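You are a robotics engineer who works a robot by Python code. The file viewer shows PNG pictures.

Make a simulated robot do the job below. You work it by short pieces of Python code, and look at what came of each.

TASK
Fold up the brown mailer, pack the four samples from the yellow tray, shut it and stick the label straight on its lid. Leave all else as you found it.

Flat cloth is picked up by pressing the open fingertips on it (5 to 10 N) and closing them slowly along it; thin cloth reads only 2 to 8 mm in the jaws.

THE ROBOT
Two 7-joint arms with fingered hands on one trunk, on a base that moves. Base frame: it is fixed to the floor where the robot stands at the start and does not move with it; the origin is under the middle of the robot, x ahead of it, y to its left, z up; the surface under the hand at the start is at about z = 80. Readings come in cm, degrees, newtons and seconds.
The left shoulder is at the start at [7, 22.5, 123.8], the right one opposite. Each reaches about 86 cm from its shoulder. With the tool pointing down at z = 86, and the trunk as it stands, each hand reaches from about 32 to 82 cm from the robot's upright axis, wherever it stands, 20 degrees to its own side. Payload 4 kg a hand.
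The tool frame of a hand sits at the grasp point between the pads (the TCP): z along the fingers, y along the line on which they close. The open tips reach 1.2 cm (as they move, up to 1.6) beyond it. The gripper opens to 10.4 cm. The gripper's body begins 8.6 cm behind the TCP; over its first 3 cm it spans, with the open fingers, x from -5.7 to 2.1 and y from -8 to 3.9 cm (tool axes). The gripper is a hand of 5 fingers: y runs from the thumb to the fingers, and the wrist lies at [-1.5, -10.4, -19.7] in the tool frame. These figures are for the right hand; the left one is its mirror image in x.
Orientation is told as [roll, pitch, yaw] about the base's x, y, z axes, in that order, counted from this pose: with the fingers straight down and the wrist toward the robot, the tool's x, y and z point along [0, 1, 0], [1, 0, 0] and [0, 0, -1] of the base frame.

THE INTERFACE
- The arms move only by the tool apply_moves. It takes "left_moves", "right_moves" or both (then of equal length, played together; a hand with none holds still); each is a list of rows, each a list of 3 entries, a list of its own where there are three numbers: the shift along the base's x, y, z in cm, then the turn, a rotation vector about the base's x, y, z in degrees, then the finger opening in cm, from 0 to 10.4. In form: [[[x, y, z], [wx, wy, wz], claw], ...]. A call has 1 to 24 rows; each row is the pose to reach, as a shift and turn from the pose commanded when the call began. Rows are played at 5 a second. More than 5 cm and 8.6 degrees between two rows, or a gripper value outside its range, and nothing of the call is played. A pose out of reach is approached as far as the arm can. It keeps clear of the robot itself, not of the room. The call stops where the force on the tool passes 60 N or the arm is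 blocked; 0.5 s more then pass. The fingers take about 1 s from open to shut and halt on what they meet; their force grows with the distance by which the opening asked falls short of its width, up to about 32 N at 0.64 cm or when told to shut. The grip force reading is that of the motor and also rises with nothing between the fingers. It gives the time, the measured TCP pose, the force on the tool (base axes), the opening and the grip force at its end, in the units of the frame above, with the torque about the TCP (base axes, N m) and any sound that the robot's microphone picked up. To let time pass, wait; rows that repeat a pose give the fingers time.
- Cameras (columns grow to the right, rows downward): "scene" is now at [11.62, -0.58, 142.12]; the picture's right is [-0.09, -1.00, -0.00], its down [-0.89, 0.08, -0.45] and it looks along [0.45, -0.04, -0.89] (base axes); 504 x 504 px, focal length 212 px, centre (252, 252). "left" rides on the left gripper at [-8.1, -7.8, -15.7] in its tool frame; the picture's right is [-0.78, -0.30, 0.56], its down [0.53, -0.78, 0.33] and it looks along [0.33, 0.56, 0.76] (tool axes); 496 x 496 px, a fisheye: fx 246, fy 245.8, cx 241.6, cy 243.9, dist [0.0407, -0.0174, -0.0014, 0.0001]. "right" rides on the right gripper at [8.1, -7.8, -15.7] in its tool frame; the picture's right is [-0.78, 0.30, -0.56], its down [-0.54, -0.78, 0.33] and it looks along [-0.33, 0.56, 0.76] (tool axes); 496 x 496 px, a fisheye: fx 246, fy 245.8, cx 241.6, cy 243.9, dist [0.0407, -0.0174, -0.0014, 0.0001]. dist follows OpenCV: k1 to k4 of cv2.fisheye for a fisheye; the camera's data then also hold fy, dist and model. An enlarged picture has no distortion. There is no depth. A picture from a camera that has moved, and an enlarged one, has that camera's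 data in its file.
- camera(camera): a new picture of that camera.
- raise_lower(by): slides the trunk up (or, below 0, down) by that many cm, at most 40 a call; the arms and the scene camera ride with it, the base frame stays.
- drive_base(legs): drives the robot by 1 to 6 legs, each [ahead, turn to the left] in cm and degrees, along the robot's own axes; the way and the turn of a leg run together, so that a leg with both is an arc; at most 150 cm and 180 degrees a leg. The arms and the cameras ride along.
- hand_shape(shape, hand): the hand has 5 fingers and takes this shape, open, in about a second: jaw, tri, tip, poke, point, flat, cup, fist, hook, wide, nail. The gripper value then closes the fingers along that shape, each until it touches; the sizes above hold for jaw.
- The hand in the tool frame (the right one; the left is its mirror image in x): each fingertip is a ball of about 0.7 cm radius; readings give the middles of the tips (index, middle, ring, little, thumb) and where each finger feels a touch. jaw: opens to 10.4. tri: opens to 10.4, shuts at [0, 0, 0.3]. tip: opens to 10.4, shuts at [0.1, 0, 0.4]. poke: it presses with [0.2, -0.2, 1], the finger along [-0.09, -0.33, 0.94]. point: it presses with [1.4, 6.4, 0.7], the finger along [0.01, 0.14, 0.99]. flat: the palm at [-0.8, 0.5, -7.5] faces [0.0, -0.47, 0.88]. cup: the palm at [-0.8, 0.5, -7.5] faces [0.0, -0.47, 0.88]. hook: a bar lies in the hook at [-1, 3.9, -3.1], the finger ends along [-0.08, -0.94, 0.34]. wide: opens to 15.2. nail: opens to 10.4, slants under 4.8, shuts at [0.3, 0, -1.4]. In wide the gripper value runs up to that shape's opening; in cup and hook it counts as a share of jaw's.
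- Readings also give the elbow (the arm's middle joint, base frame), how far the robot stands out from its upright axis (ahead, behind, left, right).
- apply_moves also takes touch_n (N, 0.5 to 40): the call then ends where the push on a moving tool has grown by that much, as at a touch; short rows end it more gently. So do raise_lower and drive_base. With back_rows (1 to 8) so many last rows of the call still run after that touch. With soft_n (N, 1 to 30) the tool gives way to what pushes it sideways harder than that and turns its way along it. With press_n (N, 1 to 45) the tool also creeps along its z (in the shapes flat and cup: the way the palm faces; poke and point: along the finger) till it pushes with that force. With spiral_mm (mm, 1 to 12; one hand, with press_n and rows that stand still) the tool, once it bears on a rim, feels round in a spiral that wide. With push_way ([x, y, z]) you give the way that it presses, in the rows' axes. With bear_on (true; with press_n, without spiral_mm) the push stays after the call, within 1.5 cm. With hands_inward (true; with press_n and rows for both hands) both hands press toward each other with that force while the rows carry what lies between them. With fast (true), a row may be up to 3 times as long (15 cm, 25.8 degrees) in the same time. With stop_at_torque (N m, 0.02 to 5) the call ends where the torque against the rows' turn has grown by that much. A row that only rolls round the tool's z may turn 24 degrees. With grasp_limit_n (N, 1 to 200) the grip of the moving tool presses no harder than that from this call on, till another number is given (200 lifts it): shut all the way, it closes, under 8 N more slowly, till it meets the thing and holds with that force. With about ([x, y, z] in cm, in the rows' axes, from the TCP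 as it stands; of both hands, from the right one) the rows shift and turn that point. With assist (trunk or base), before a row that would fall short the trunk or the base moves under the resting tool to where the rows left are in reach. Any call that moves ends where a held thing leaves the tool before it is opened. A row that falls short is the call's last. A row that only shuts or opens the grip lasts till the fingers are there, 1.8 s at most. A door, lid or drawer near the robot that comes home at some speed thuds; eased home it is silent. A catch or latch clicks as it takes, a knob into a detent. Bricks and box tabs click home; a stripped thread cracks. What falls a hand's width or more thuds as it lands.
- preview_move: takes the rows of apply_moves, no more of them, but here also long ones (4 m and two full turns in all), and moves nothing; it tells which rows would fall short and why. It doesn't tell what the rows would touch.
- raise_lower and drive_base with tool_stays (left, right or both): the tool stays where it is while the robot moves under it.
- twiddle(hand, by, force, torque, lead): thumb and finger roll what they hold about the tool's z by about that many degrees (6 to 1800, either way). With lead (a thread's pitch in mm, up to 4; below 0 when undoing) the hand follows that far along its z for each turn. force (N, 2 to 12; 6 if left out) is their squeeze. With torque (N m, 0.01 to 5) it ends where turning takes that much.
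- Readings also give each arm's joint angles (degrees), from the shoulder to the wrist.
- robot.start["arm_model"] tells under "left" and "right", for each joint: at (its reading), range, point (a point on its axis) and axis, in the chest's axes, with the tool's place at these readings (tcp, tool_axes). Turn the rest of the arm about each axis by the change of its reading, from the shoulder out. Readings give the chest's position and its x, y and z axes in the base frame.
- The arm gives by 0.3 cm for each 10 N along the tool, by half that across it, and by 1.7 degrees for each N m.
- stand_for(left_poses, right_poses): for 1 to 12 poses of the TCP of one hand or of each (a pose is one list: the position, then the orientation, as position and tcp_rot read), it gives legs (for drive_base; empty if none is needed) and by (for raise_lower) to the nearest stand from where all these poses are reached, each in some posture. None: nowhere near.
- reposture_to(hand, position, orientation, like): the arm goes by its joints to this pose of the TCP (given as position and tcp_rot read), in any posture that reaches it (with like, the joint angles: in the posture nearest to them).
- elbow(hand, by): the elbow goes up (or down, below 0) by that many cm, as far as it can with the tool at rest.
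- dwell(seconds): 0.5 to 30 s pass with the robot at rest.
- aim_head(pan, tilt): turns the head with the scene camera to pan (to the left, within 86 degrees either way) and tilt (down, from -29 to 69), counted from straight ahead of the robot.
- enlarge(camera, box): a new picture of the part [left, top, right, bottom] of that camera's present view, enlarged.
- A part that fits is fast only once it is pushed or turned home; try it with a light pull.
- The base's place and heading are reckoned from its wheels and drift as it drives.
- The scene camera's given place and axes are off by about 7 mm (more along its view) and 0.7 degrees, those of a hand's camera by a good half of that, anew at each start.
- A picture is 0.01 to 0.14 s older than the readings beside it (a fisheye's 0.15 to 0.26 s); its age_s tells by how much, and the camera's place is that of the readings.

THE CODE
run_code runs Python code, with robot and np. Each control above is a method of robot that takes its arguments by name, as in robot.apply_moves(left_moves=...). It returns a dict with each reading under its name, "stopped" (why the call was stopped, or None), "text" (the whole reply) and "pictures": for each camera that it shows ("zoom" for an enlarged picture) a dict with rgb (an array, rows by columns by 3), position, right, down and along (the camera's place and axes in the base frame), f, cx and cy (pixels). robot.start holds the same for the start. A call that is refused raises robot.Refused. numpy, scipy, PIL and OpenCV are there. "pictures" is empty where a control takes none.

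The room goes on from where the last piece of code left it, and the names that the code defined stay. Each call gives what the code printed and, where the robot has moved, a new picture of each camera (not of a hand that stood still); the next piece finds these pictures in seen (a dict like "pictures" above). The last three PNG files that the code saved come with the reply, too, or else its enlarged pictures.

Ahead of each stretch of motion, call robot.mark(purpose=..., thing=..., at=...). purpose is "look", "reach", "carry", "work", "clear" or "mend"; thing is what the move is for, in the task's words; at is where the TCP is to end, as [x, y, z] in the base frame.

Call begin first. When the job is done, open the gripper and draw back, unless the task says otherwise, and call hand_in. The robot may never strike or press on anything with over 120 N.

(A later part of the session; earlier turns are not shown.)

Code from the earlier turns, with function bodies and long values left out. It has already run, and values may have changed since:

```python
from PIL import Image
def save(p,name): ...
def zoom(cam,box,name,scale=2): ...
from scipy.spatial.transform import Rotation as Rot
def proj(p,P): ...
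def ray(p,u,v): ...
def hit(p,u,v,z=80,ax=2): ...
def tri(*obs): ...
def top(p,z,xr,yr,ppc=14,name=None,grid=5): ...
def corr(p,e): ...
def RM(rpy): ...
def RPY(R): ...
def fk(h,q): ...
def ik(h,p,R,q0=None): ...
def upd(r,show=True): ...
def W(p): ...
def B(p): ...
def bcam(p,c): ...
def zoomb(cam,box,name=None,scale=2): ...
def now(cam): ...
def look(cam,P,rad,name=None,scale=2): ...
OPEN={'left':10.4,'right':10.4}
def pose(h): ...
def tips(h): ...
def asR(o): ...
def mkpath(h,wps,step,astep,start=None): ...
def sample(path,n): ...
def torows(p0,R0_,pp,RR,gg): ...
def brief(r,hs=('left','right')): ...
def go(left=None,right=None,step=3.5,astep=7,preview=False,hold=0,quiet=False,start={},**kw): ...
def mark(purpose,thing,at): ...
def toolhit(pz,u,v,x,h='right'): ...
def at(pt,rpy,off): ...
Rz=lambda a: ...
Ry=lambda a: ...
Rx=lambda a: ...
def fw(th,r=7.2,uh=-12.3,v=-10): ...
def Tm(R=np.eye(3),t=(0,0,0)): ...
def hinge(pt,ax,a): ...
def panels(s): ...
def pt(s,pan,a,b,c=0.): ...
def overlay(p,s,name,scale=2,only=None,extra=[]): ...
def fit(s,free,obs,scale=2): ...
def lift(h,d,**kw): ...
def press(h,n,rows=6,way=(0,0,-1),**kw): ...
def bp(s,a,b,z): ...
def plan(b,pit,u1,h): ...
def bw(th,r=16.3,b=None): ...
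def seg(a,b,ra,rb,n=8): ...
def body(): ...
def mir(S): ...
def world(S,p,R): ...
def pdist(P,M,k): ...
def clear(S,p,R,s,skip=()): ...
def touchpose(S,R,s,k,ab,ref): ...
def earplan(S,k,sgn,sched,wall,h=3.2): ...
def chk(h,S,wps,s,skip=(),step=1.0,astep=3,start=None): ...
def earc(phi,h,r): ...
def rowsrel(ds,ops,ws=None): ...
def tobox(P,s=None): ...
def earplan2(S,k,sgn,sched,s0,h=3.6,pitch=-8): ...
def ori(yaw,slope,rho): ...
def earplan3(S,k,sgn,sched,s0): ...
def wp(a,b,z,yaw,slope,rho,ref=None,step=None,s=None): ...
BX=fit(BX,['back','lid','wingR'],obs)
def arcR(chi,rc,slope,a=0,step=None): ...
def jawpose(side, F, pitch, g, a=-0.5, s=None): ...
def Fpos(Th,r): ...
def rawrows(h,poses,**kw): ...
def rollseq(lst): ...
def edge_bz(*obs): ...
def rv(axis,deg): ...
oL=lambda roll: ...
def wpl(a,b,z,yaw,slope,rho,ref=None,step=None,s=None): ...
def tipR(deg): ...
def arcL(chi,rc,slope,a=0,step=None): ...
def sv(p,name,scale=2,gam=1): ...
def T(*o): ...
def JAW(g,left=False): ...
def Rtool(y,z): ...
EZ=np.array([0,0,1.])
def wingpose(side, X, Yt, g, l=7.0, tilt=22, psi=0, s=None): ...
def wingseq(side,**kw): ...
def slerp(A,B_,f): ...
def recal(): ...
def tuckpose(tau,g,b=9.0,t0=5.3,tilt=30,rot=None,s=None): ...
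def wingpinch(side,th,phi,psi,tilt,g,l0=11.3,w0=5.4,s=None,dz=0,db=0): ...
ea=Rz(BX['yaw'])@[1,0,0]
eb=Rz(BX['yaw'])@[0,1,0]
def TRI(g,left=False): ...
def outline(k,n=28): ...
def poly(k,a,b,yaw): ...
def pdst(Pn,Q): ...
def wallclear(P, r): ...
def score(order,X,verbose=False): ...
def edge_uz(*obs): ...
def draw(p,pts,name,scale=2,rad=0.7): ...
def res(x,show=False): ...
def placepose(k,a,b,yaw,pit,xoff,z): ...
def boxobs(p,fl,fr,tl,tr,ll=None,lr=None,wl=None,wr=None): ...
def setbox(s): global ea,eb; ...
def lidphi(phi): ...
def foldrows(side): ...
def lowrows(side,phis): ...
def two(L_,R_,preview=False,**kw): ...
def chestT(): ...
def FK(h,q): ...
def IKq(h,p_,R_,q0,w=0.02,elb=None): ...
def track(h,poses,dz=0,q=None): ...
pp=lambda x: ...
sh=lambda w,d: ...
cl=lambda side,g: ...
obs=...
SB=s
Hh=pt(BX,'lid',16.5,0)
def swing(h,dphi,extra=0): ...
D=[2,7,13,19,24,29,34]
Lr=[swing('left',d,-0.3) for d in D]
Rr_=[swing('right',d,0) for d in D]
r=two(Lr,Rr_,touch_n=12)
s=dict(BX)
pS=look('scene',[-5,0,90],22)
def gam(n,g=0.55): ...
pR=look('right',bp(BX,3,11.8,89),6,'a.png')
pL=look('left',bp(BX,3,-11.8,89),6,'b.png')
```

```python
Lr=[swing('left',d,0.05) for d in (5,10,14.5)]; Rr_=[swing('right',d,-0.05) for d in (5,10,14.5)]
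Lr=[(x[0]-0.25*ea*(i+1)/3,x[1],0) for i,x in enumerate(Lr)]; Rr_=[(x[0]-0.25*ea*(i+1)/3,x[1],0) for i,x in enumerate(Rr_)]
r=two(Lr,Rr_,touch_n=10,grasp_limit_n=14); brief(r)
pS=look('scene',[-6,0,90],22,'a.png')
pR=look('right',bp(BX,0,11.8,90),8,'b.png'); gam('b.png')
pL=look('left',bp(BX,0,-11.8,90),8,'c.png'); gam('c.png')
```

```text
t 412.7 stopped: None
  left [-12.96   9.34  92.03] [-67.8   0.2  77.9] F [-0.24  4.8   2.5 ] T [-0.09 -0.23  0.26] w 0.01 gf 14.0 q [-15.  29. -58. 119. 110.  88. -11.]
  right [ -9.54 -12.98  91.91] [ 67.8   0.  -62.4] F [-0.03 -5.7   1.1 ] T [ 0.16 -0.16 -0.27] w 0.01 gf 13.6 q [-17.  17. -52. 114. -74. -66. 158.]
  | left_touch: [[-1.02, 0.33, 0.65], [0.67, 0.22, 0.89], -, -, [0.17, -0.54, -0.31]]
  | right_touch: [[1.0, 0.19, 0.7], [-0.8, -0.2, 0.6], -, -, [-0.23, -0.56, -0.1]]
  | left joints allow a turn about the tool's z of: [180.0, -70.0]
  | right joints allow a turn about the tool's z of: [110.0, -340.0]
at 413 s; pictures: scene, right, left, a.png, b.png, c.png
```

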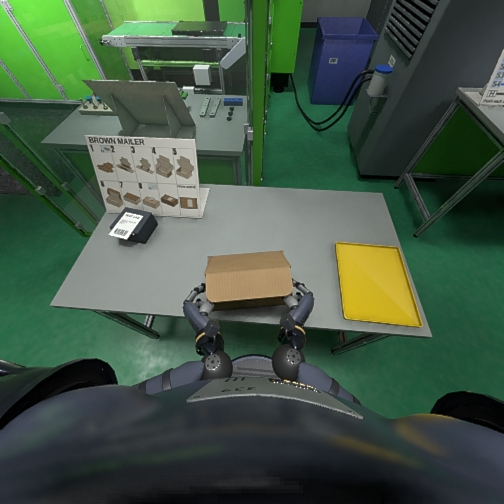

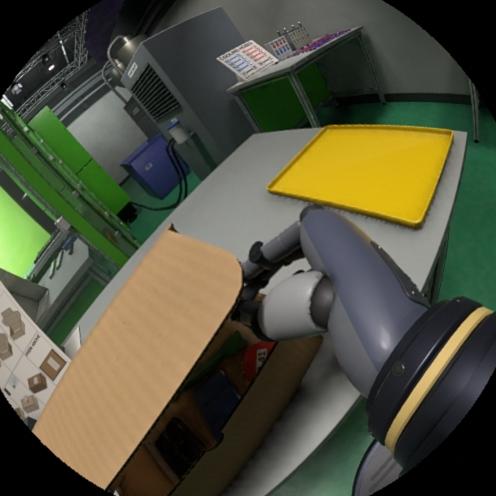

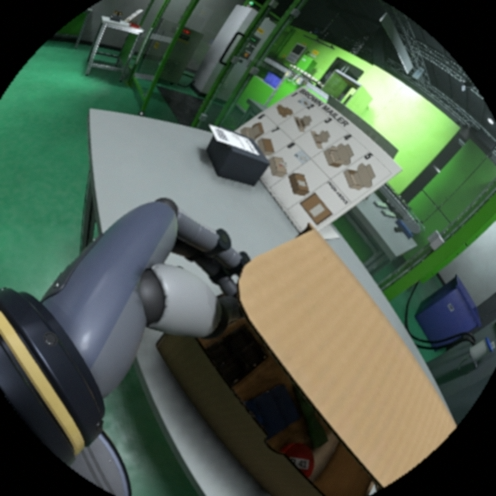

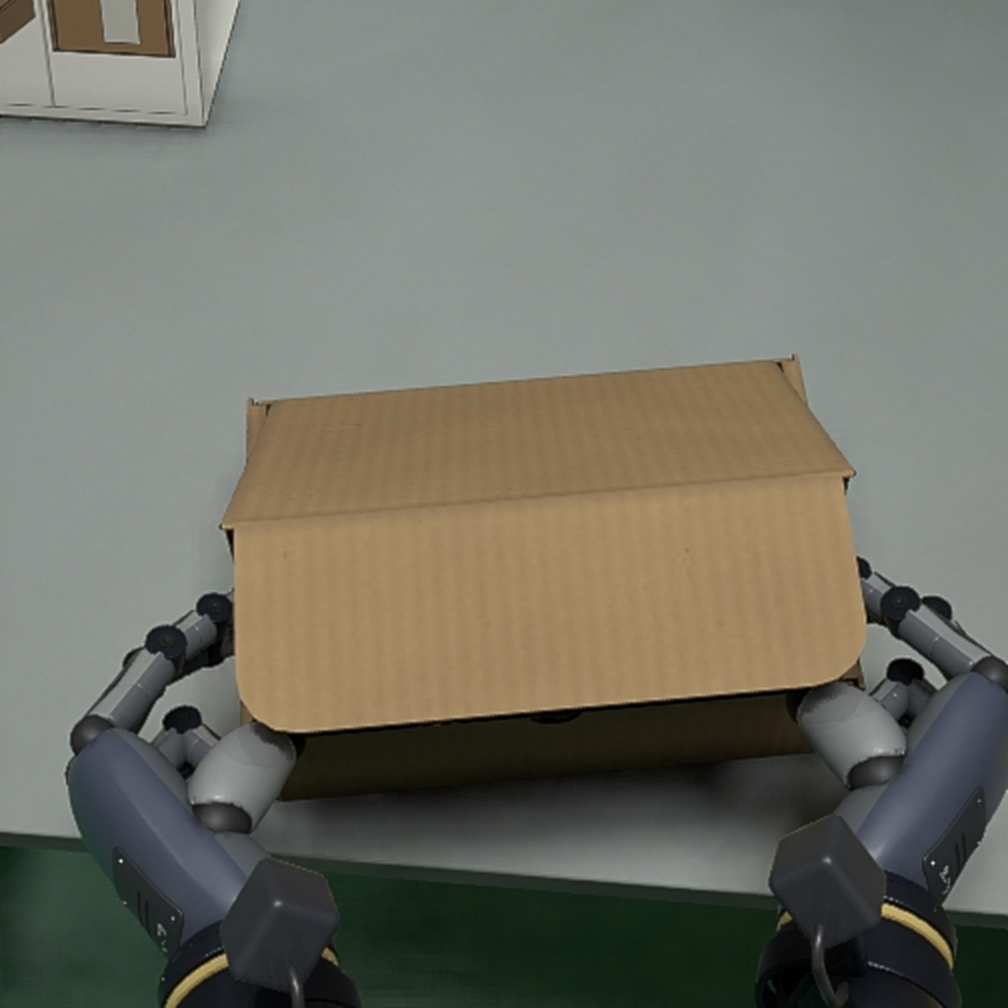

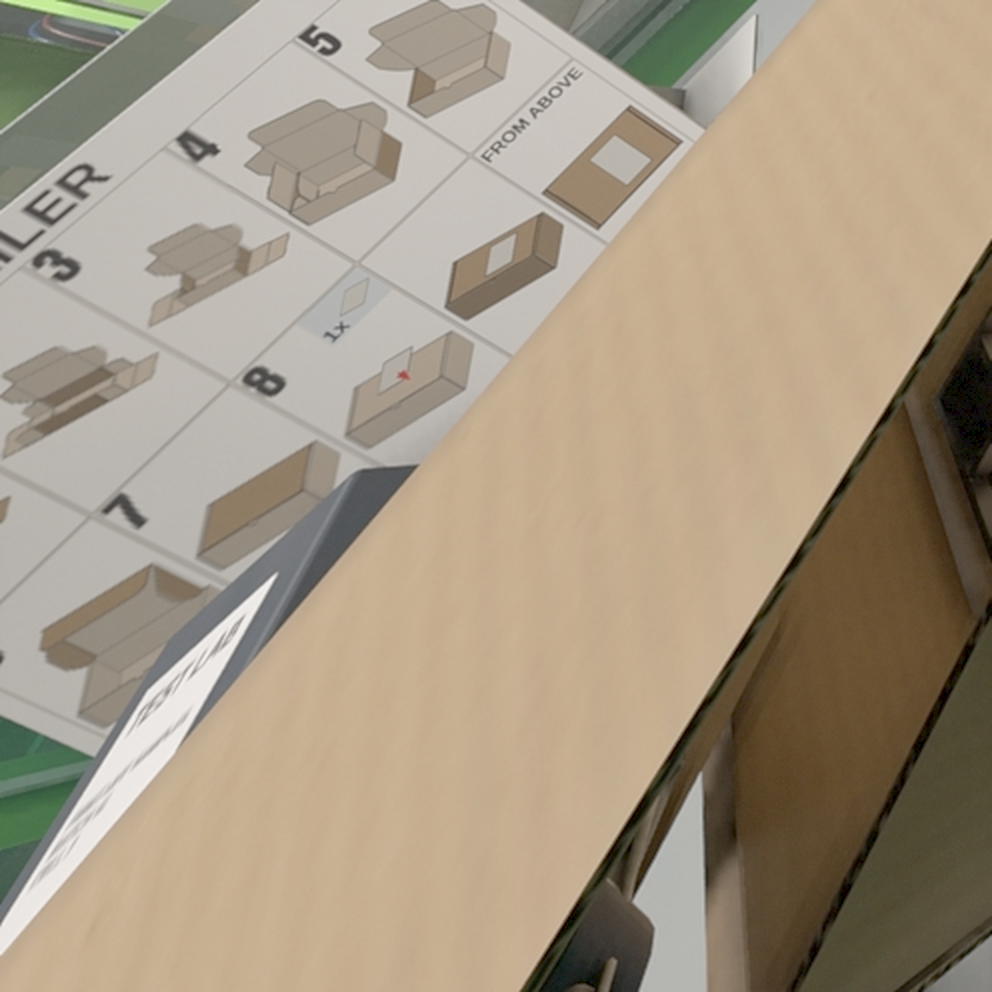

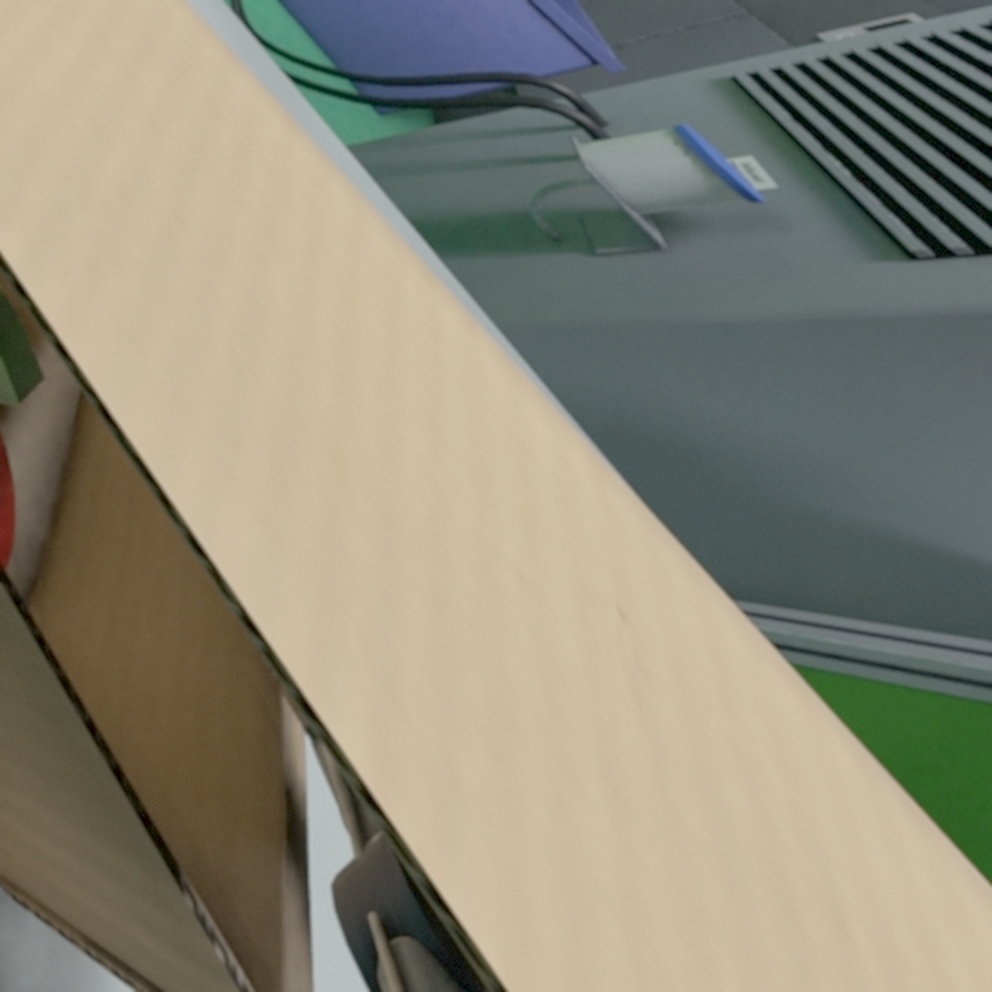

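```python
obs=[(pS,'lid',32.65,11.8,220,527),(pS,'lid',32.65,-11.8,856,473),(pS,'sideL',8.28,21.25,248,400),(pS,'sideR',8.28,-21.25,798,355),(pS,'lid',16.5,11.8,272,402),(pS,'lid',16.5,-11.8,776,360),(pS,'tuck',40.2,9.4,295,734),(pS,'tuck',40.2,-9.4,815,686),(pS,'front',-15.4,0,556,721),(pS,'floor',-8.33,0,548,777)]
s=dict(BX); s.update(lid=49,wingL=92,wingR=92)
s=fit(s,['x','y','yaw','back','lid','tuck'],obs[:-1]); overlay(pS,s,'a.png'); setbox(s)
def closepose(phi,tau,t0=5.0,d=5.0,b0=-3.5,gapT=0,gapF=0,s=None):
    s=dict(s or BX); s['lid']=phi-(s['back']-90); s['tuck']=tau
    Tt=pt(s,'tuck',32.65+t0,b0,-(0.135+0.85+gapT)); Ff=pt(s,'lid',32.65-d,b0,-(0.135+0.7+gapF))
    y=Ff-Tt; g=np.linalg.norm(y)-1.6; R=Rtool(y,-EZ)
    return (at(Tt,R,[0,-(g/2+0.88),0.3+0.3*np.sin(np.pi*g/10.4)]),R,float(g))
CL_=[(49.5,58),(50.5,66),(52,75),(53.5,84),(55,93),(56.5,101),(58,108),(60,112),(63,112),(66,111),(69,109)]
for ph,ta in [(49,52)]+CL_:
    p_,R_,g=closepose(ph,ta); s=dict(BX); s.update(lid=ph-(s['back']-90),tuck=ta)
    print(ph,ta,tobox(p_).round(1),RPY(R_).round(0),round(g,2),'tip',tobox(pt(s,'tuck',40.2,0)).round(2),clear(TRI(g),p_,R_,s))
print('front top',tobox(pt(BX,'front',-16.5,3)))
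```

```text
{'x': -6.57, 'y': -1.44, 'yaw': 9.81, 'back': 90.2, 'lid': 47.58, 'tuck': 62.05} res cm [0.04 0.06 0.16 0.17 0.1  0.16 0.08 0.05 0.06]
49 52 [-4.2 -3.5 98.1] [ 0. 16. 10.] 8.19 tip [-11.43  -0.    97.55] {'lid': -0.1, 'tuck': 0.1, 'wingR': 4.5, 'front': 9.8}
49.5 58 [-4.3 -3.5 97.8] [ 0. 12. 10.] 8.03 tip [-11.31  -0.    96.62] {'lid': -0.1, 'tuck': 0.1, 'wingR': 4.4, 'front': 9.1}
50.5 66 [-4.4 -3.5 97.2] [-0.  7. 10.] 7.78 tip [-11.05   0.    95.3 ] {'lid': -0.1, 'tuck': 0.1, 'wingR': 4.2, 'front': 8.1}
52 75 [-4.5 -3.5 96.6] [ 0.  1. 10.] 7.44 tip [-10.59  -0.    93.8 ] {'lid': -0.1, 'tuck': 0.1, 'wingR': 4.1, 'front': 6.9}
53.5 84 [-4.6 -3.5 95.9] [ 0. -5. 10.] 7.05 tip [-9.91  0.   92.44] {'lid': -0.1, 'tuck': 0.1, 'wingR': 4.0, 'front': 5.8}
55 93 [-4.5 -3.5 95.3] [  0. -11.  10.] 6.6 tip [-9.06 -0.   91.26] {'lid': -0.2, 'tuck': -0.2, 'wingR': 3.8, 'front': 4.7}
56.5 101 [-4.5 -3.5 94.7] [  0. -16.  10.] 6.17 tip [-8.19  0.   90.34] {'lid': -0.4, 'tuck': -0.4, 'wingR': 3.8, 'front': 3.8}
58 108 [-4.4 -3.5 94.3] [  0. -21.  10.] 5.75 tip [-7.35  0.   89.63] {'tuck': -0.6, 'lid': -0.5, 'front': 3.1, 'wingR': 3.7}
60 112 [-4.5 -3.5 93.8] [  0. -25.  10.] 5.5 tip [-6.87 -0.   89.  ] {'tuck': -0.6, 'lid': -0.5, 'front': 2.5, 'wingR': 3.7}
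63 112 [-4.7 -3.5 93.1] [  0. -28.  10.] 5.5 tip [-6.88  0.   88.21] {'tuck': -0.6, 'lid': -0.5, 'front': 1.6, 'wingR': 3.7}
66 111 [-5.  -3.5 92.4] [ -0. -31.  10.] 5.56 tip [-6.98 -0.   87.43] {'tuck': -0.6, 'lid': -0.5, 'front': 0.8, 'wingR': 3.7}
69 109 [-5.3 -3.5 91.7] [  0. -33.  10.] 5.69 tip [-7.17  0.   86.64] {'tuck': -0.6, 'lid': -0.5, 'front': -0.0, 'wingR': 3.7}
front top [-7.98  3.   88.4 ]
at 413 s; pictures: a.png
```

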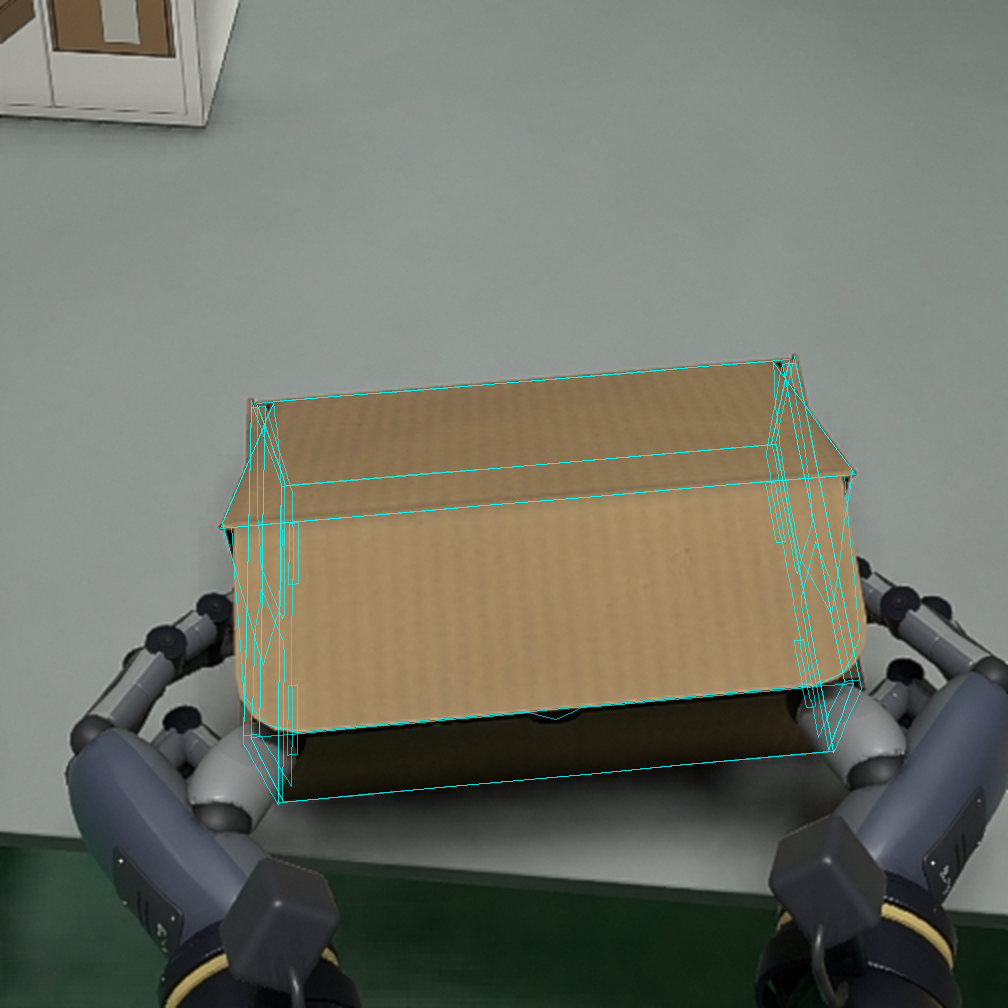

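```python
BX.update(tuck=57)
pr,Rr=pose('right'); pl,Rl=pose('left')
B0=-4.5
p_,Rh,g=closepose(48,57,b0=B0); hov=(p_+[0,0,3.6],Rh,10.4)
w=[(pr-0.3*eb,Rr,2.6,1.0),(pr-3.2*ea-1.0*eb,Rr,3.0,2.0),(pr-3.8*ea-7.5*eb+[0,0,0.8],slerp(Rr,Rh,0.1),4),(bp(BX,-6,-22,99.5),slerp(Rr,Rh,0.45),6),(bp(BX,-4.5,-15,104.5),slerp(Rr,Rh,0.8),9),hov]
print(np.degrees(Rot.from_matrix(Rh@Rr.T).magnitude()))
chk('right',TRI(3),w[2:3],BX,start=w[1][:2]); chk('right',TRI(8),w[3:],BX,start=w[2][:2])
r_=go(None,w,preview=True)
r_=go(None,w+[closepose(ph,ta,b0=B0) for ph,ta in CL_],preview=True)
```

```text
102.6830264839116
[('wingR', (1.6, [-12.4, -15.9, 92.1])), ('spR', (2.0, [-12.5, -15.0, 92.0])), ('sideR', (2.0, [-12.5, -15.0, 92.0])), ('front', (2.3, [-12.5, -15.0, 92.0])), ('inR', (2.7, [-12.4, -16.4, 92.1]))]
[('lid', (2.5, [-9.8, -6.6, 101.7])), ('tuck', (3.3, [-9.8, -6.6, 101.7])), ('sideR', (3.8, [-11.8, -21.4, 93.0])), ('spR', (4.0, [-11.8, -21.4, 93.0])), ('front', (4.1, [-11.8, -21.4, 93.0]))]
18 rows; right hand would fall short: row 11, 12, 13, 14, 15 (row 11: joint 4 at its end (1 is at the shoulder); short by 1.5 cm and 7.0 degrees; another posture of the arm reaches the last pose; with assist the robot looks for a place from which the rows are in reach)
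right fingertips at the last pose, as now bent (base frame): [[32.2, -8.0, 100.7], [31.8, -9.8, 100.9], [32.7, -11.4, 107.9], [32.6, -12.6, 108.3], [30.6, -8.9, 101.3]]
26 rows; right hand would fall short: row 10, 11, 12, 13, 14 (row 10: joint 4 at its end (1 is at the shoulder); short by 1.3 cm and 6.0 degrees; another posture of the arm reaches the last pose; with assist the robot looks for a place from which the rows are in reach)
right fingertips at the last pose, as now bent (base frame): [[31.3, -8.0, 91.4], [30.8, -9.7, 91.3], [26.3, -10.8, 96.8], [25.9, -12.0, 97.1], [29.7, -8.8, 90.7]]
at 413 s; pictures: scene
```

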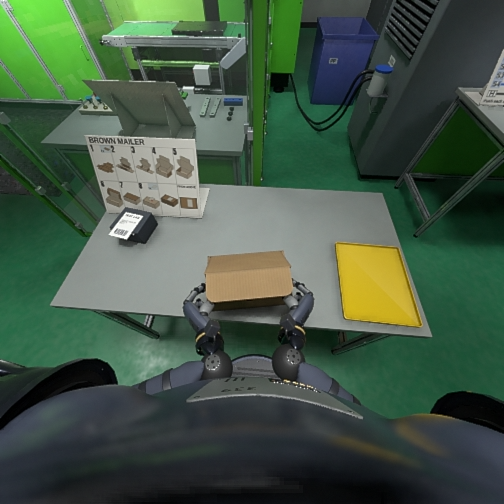

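```python
for mid in ([(0,-22.5,96,0.4),(1,-17,103,0.8)],[(2,-22.5,95,0.45),(2,-16,102.5,0.85)],[(4,-22,95,0.5),(3,-15,102.5,0.9)]):
    w2=w[:3]+[(bp(BX,*m[:3]),slerp(Rr,Rh,m[3]),g_) for m,g_ in zip(mid,(5,9))]+[hov]
    chk('right',TRI(4.5),w2[3:4],BX,start=w2[2][:2]); chk('right',TRI(9),w2[4:],BX,start=w2[3][:2])
    r_=go(None,w2+[closepose(ph,ta,b0=B0) for ph,ta in CL_[::2]],preview=True)
    if 'every row' in r_['text']: break
```

```text
[('sideR', (4.0, [-11.6, -21.1, 92.9])), ('spR', (4.1, [-11.6, -21.1, 92.9])), ('wingR', (4.2, [-11.6, -21.1, 92.9])), ('front', (4.3, [-11.6, -21.1, 92.9])), ('tuck', (6.4, [-7.8, -22.2, 94.2]))]
[('lid', (2.8, [-9.8, -6.6, 101.7])), ('tuck', (3.5, [-3.9, -14.8, 102.9])), ('wingR', (3.8, [-3.6, -15.2, 103.0])), ('sideR', (8.4, [-2.7, -23.5, 96.4])), ('spR', (8.7, [-2.7, -23.4, 96.8]))]
27 rows; every row is in reach
right fingertips at the last pose, as now bent (base frame): [[31.3, -8.0, 91.4], [30.8, -9.7, 91.3], [26.3, -10.8, 96.8], [25.9, -12.0, 97.1], [29.7, -8.8, 90.7]]
at 413 s; pictures: scene
```

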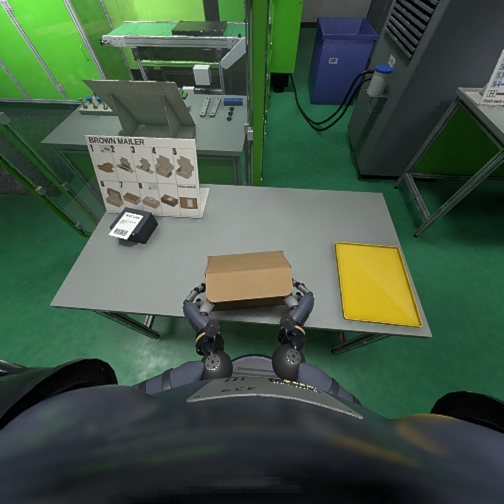

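```python
hov=(p_+[0,0,5.5],Rh,10.4) if False else (closepose(48,57,b0=B0)[0]+[0,0,5.5],Rh,10.4)
mark('reach','tuck flap of the mailer',closepose(48,57,b0=B0)[0])
r=two([(pl+0.15*eb,Rl,0),(pl+0.3*eb,Rl,0)],[(pr-0.15*eb,Rr,0.6),(pr-0.3*eb,Rr,2.6)],grasp_limit_n=5); brief(r)
w3=w2[1:4]+[(bp(BX,0.5,-16,103.5),slerp(Rr,Rh,0.8),9),hov]
r=go(None,w3,step=3.2,astep=7.5,quiet=True)
upd(robot.hand_shape(shape='jaw',hand='right'),False); OPEN['right']=10.4; brief(r)
pS=look('scene',[-6,0,90],22); overlay(pS,BX,'a.png')
pR=look('right',bp(BX,-5,-2,94),13); overlay(pR,BX,'b.png')
pL=look('left',bp(BX,-7,-6,94),11); overlay(pL,BX,'c.png')
```

```text
t 413.6 stopped: None
  left [-13.08   9.5   91.93] [-67.6   0.3  77.7] F [0.35 2.58 2.7 ] T [-0.01 -0.09  0.1 ] w 0.01 gf 5.8 q [-15.  30. -58. 119. 110.  88. -11.]
  right [ -9.6  -13.1   91.63] [ 67.1   0.  -61.8] F [-0.55 -0.66 -0.6 ] T [-0.01  0.02 -0.02] w 0.86 gf 0.0 q [-17.  18. -51. 114. -73. -66. 158.]
  | left_touch: [[-0.9, 0.26, 0.62], [0.77, 0.13, 0.6], -, -, [0.2, -0.38, -0.16]]
  | right_touch: [[0.94, 1.1, 0.82], -, -, -, -]
  | left joints allow a turn about the tool's z of: [180.0, -70.0]
  | right joints allow a turn about the tool's z of: [110.0, -340.0]
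t 418.2 stopped: None
  left [-12.99   9.38  91.94] [-67.4   0.4  77.6] F [0.8  0.11 0.5 ] T [-0.01 -0.03  0.06] w 0.01 gf 4.9 q [-15.  29. -58. 119. 110.  88. -11.]
  right [ -9.76  -6.37 103.5 ] [-0.2 14.5  9.7] F [ 0.01 -0.41  0.6 ] T [-0.01  0.02  0.01] w 9.86 gf 0.1 q [  60.   19.  -74.  123.   45. -107.   79.]
  | left_touch: [[-0.9, 0.36, 0.65], [0.79, 0.03, 0.55], -, -, [-0.06, -0.45, -0.22]]
  | right joints allow a turn about the tool's z of: [120.0, -240.0]
at 419 s; pictures: scene, right, a.png, b.png, c.png
```

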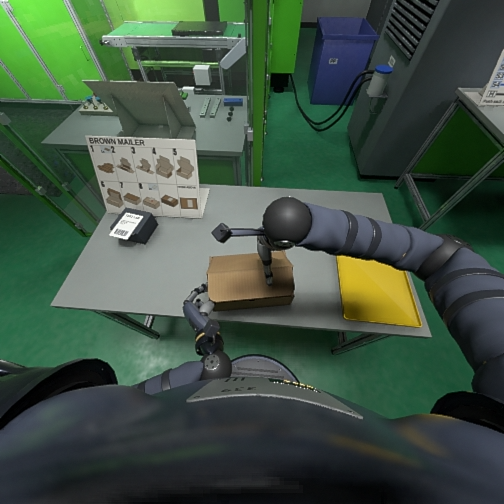

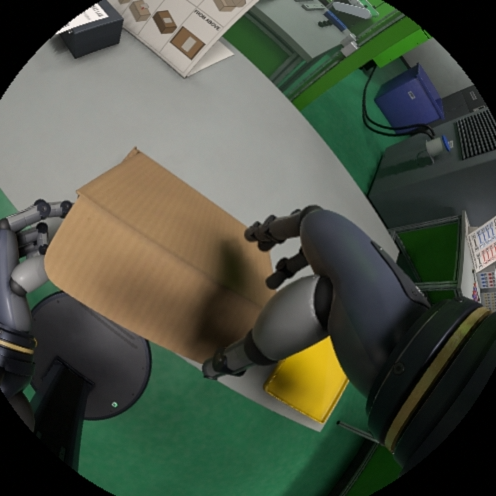

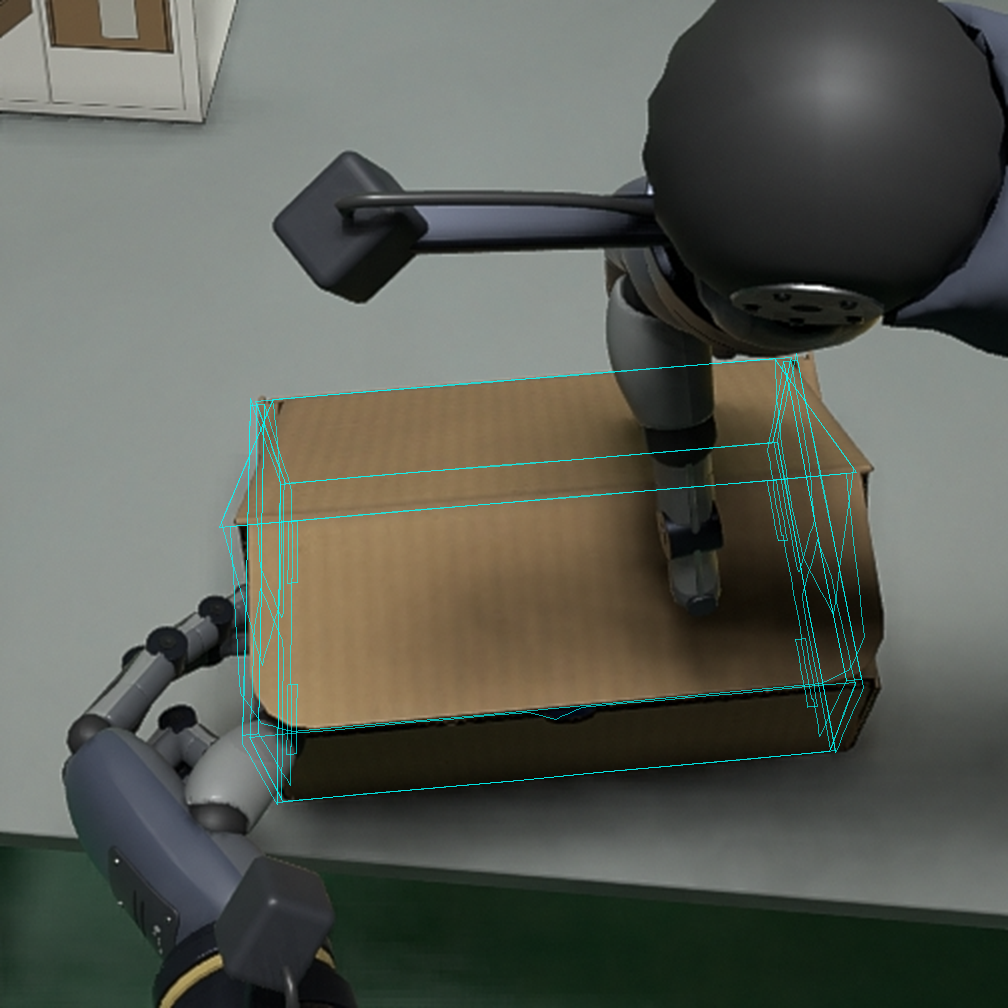

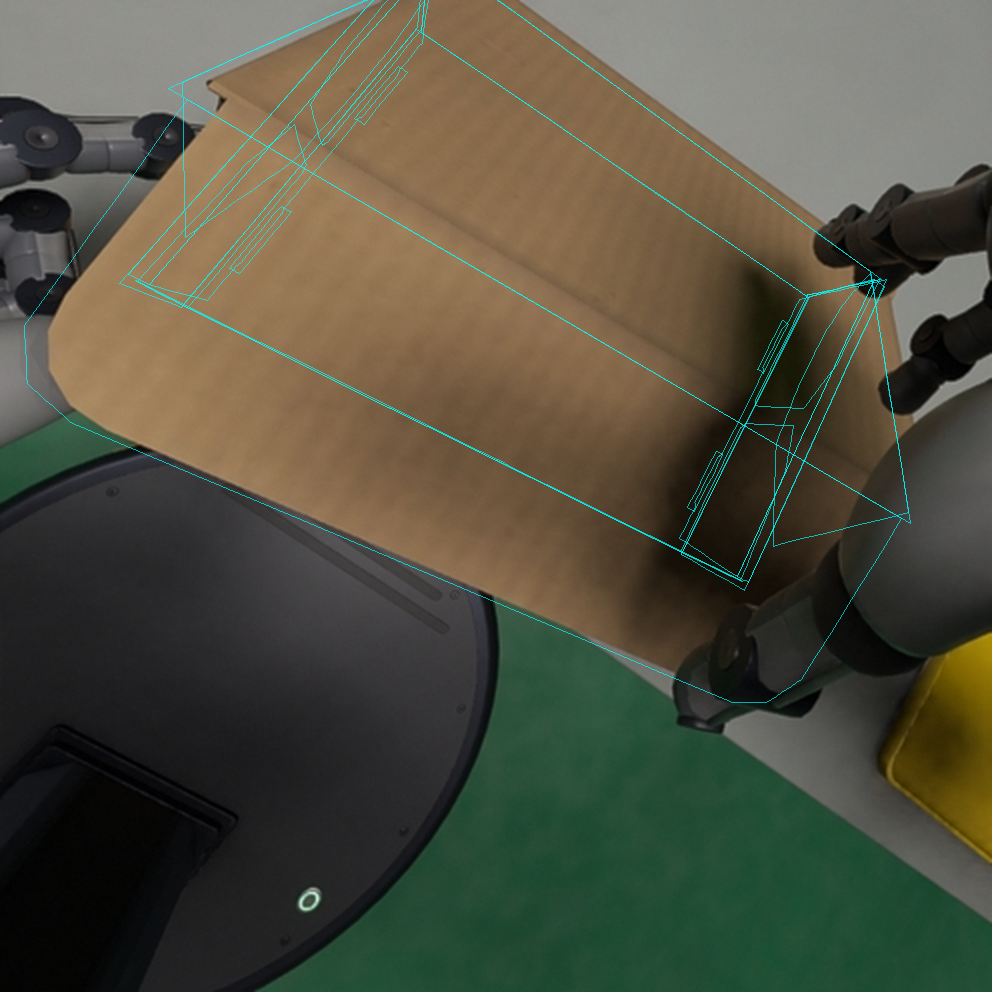

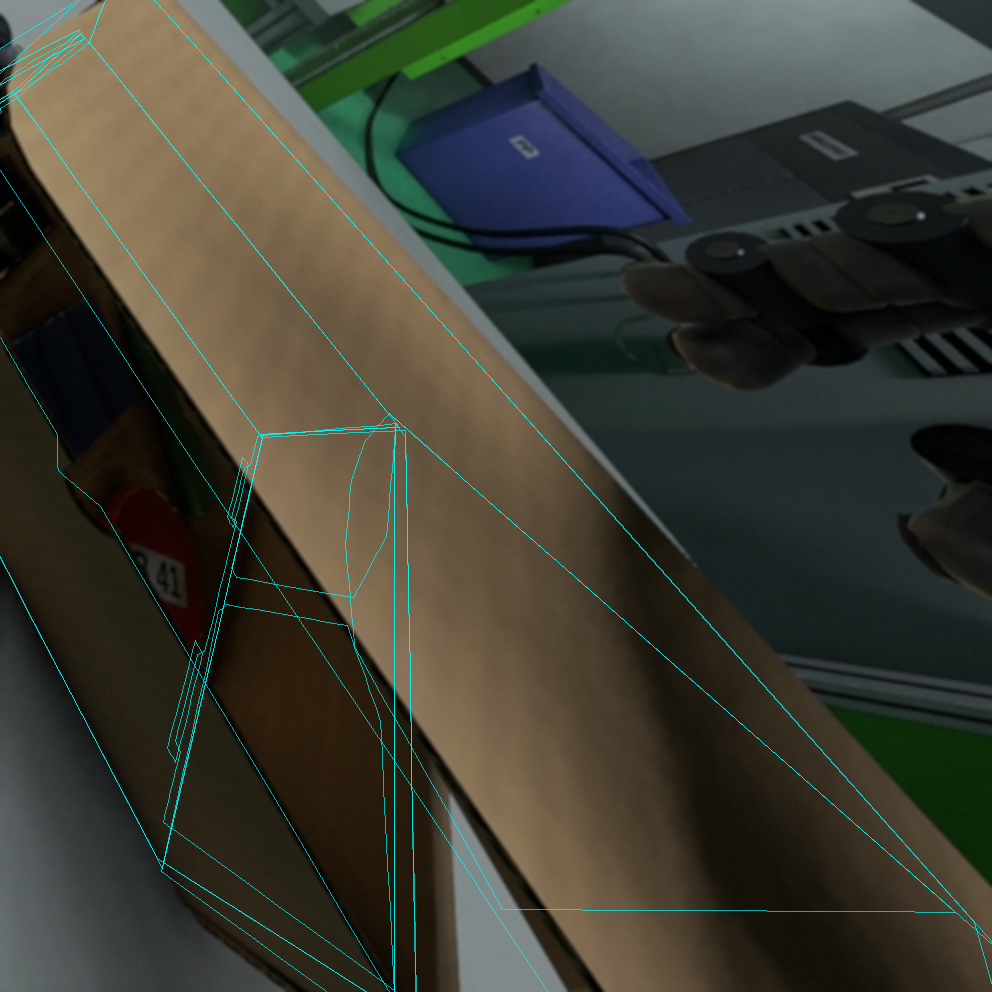

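```python
obs=[(pS,'lid',32.65,11.8,232,523),(pS,'lid',32.65,-11.8,874,468),(pS,'sideL',8.28,21.25,259,397),(pS,'lid',16.5,11.8,283,401),(pS,'tuck',40.2,9.4,308,729),(pS,'tuck',40.2,-9.4,835,684),(pS,'front',-15.4,0,571,720),(pS,'floor',-8.28,-12.85,852,749),(pS,'sideR',-8.28,-21.25,879,680),(pR,'lid',32.65,11.8,208,84),(pR,'tuck',40.2,9.4,112,432),(pR,'tuck',38.7,11.2,49,330)]
s=fit(BX,['x','y','yaw','lid','tuck'],obs)
# tuck tip line seen by the left camera
for ta in (48,50,52,54,56):
    t=dict(s); t['tuck']=ta; q=proj(pL,np.array([pt(t,'tuck',40.2,b_) for b_ in (5,0,-5)]))*2; print(ta,q.round(0).tolist())
overlay(pL,s,'c.png',only=['tuck','lid','front']); overlay(pR,s,'b.png',only=['tuck','lid']); SB=s
```

```text
{'x': -6.45, 'y': -1.98, 'yaw': 10.02, 'lid': 47.08, 'tuck': 58.84} res cm [0.1  0.11 0.13 0.12 0.1  0.24 0.13 0.21 0.23 0.6  0.27 0.35]
48 [[192.0, 376.0], [450.0, 742.0], [861.0, 1325.0]]
50 [[180.0, 376.0], [429.0, 732.0], [820.0, 1292.0]]
52 [[170.0, 376.0], [410.0, 722.0], [781.0, 1260.0]]
54 [[160.0, 376.0], [391.0, 712.0], [745.0, 1228.0]]
56 [[151.0, 375.0], [374.0, 702.0], [711.0, 1198.0]]
at 419 s; pictures: c.png, b.png
```

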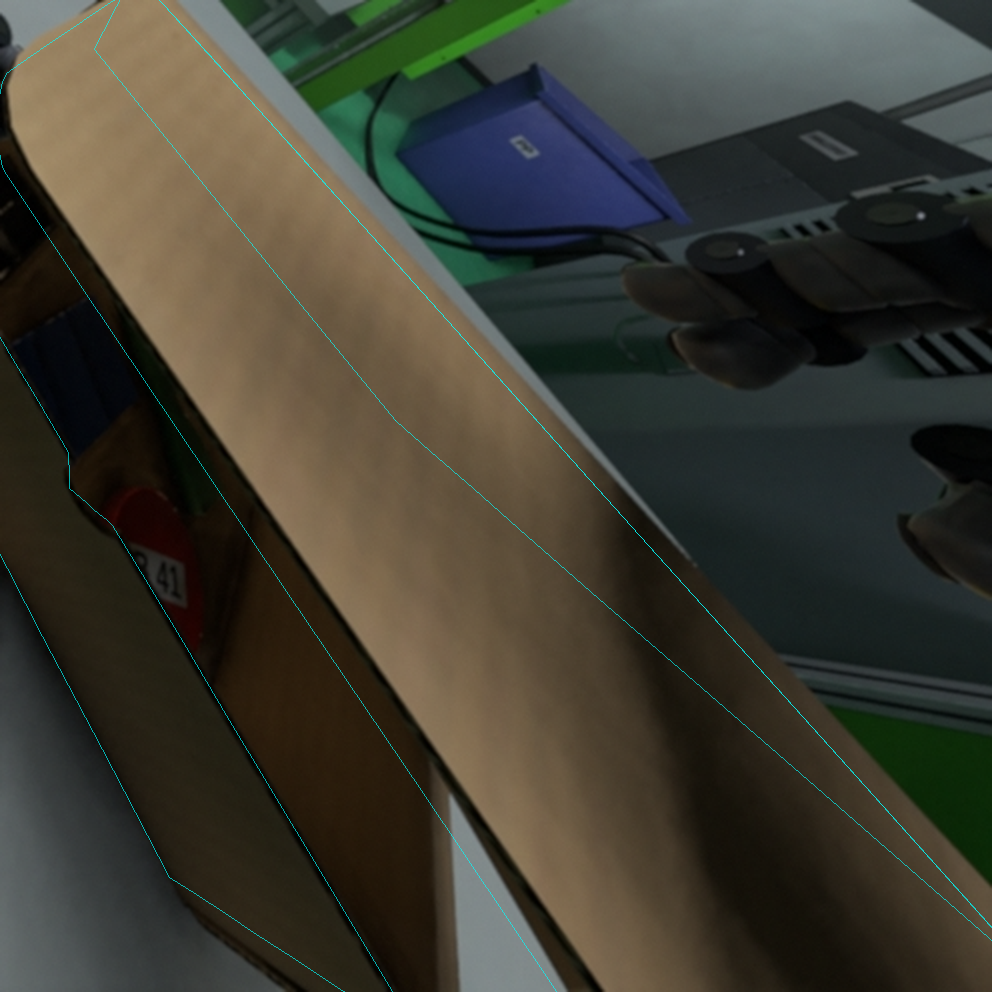

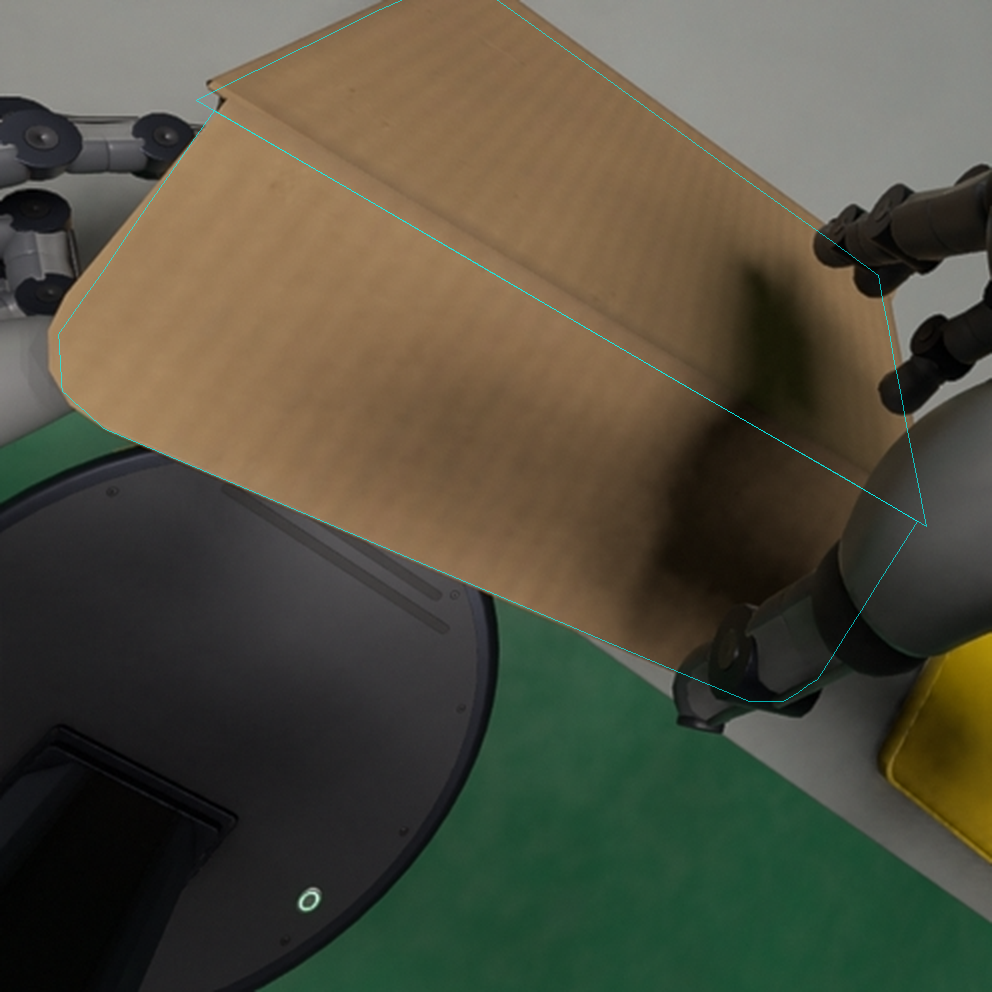

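```python
s=dict(SB); s.update(x=-6.35,lid=46.7,tuck=53); setbox(s)
B0=-2.5
pl,Rl=pose('left')
wl=[(pl+0.2*eb,Rl,2.4,0.8),(pl-3.2*ea+0.9*eb,Rl,3.0,2.0),(pl-3.6*ea+8.0*eb+[0,0,0.5],rv(EZ,-12)@Rl,4)]
chk('left',TRI(3,True),wl[2:],BX,start=wl[1][:2])
wr=[closepose(47,53,b0=B0,gapT=0.25,gapF=0.1)]
mark('reach','tuck flap of the mailer',wr[0][0])
r=go(wl,wr,step=2.6,grasp_limit_n=20)
pS=look('scene',[-6,0,90],22); overlay(pS,BX,'a.png')
pL=look('left',bp(BX,-6,-2,94),11); overlay(pL,BX,'c.png')
```

```text
[('wingL', (1.3, [-16.4, 10.1, 92.0])), ('inL', (2.5, [-16.5, 10.6, 92.0])), ('spL', (2.5, [-16.5, 10.6, 92.0])), ('sideL', (2.5, [-16.7, 11.4, 92.1])), ('front', (2.6, [-16.4, 10.1, 92.0]))]
t 421.0 stopped: None
  left [-17.82  16.58  92.49] [-67.2   0.4  65.5] F [ 0.64 -0.86  0.6 ] T [0.01 0.01 0.02] w 3.97 gf 0.1 q [-23.  55. -59. 127. 110.  80.   4.]
  right [-9.68 -5.   98.9 ] [ 0.  17.8  9.9] F [ 0.21 -0.77  2.9 ] T [ 0.04 -0.06 -0.03] w 9.45 gf 8.4 q [  58.   18.  -78.  116.   44. -100.   78.]
  | right_touch: [[0.56, 4.79, 1.02], -, -, -, [0.03, -4.3, 1.09]]
  | left joints allow a turn about the tool's z of: [210.0, -60.0]
  | right joints allow a turn about the tool's z of: [100.0, -230.0]
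at 421 s; pictures: scene, right, left, a.png, c.png
```

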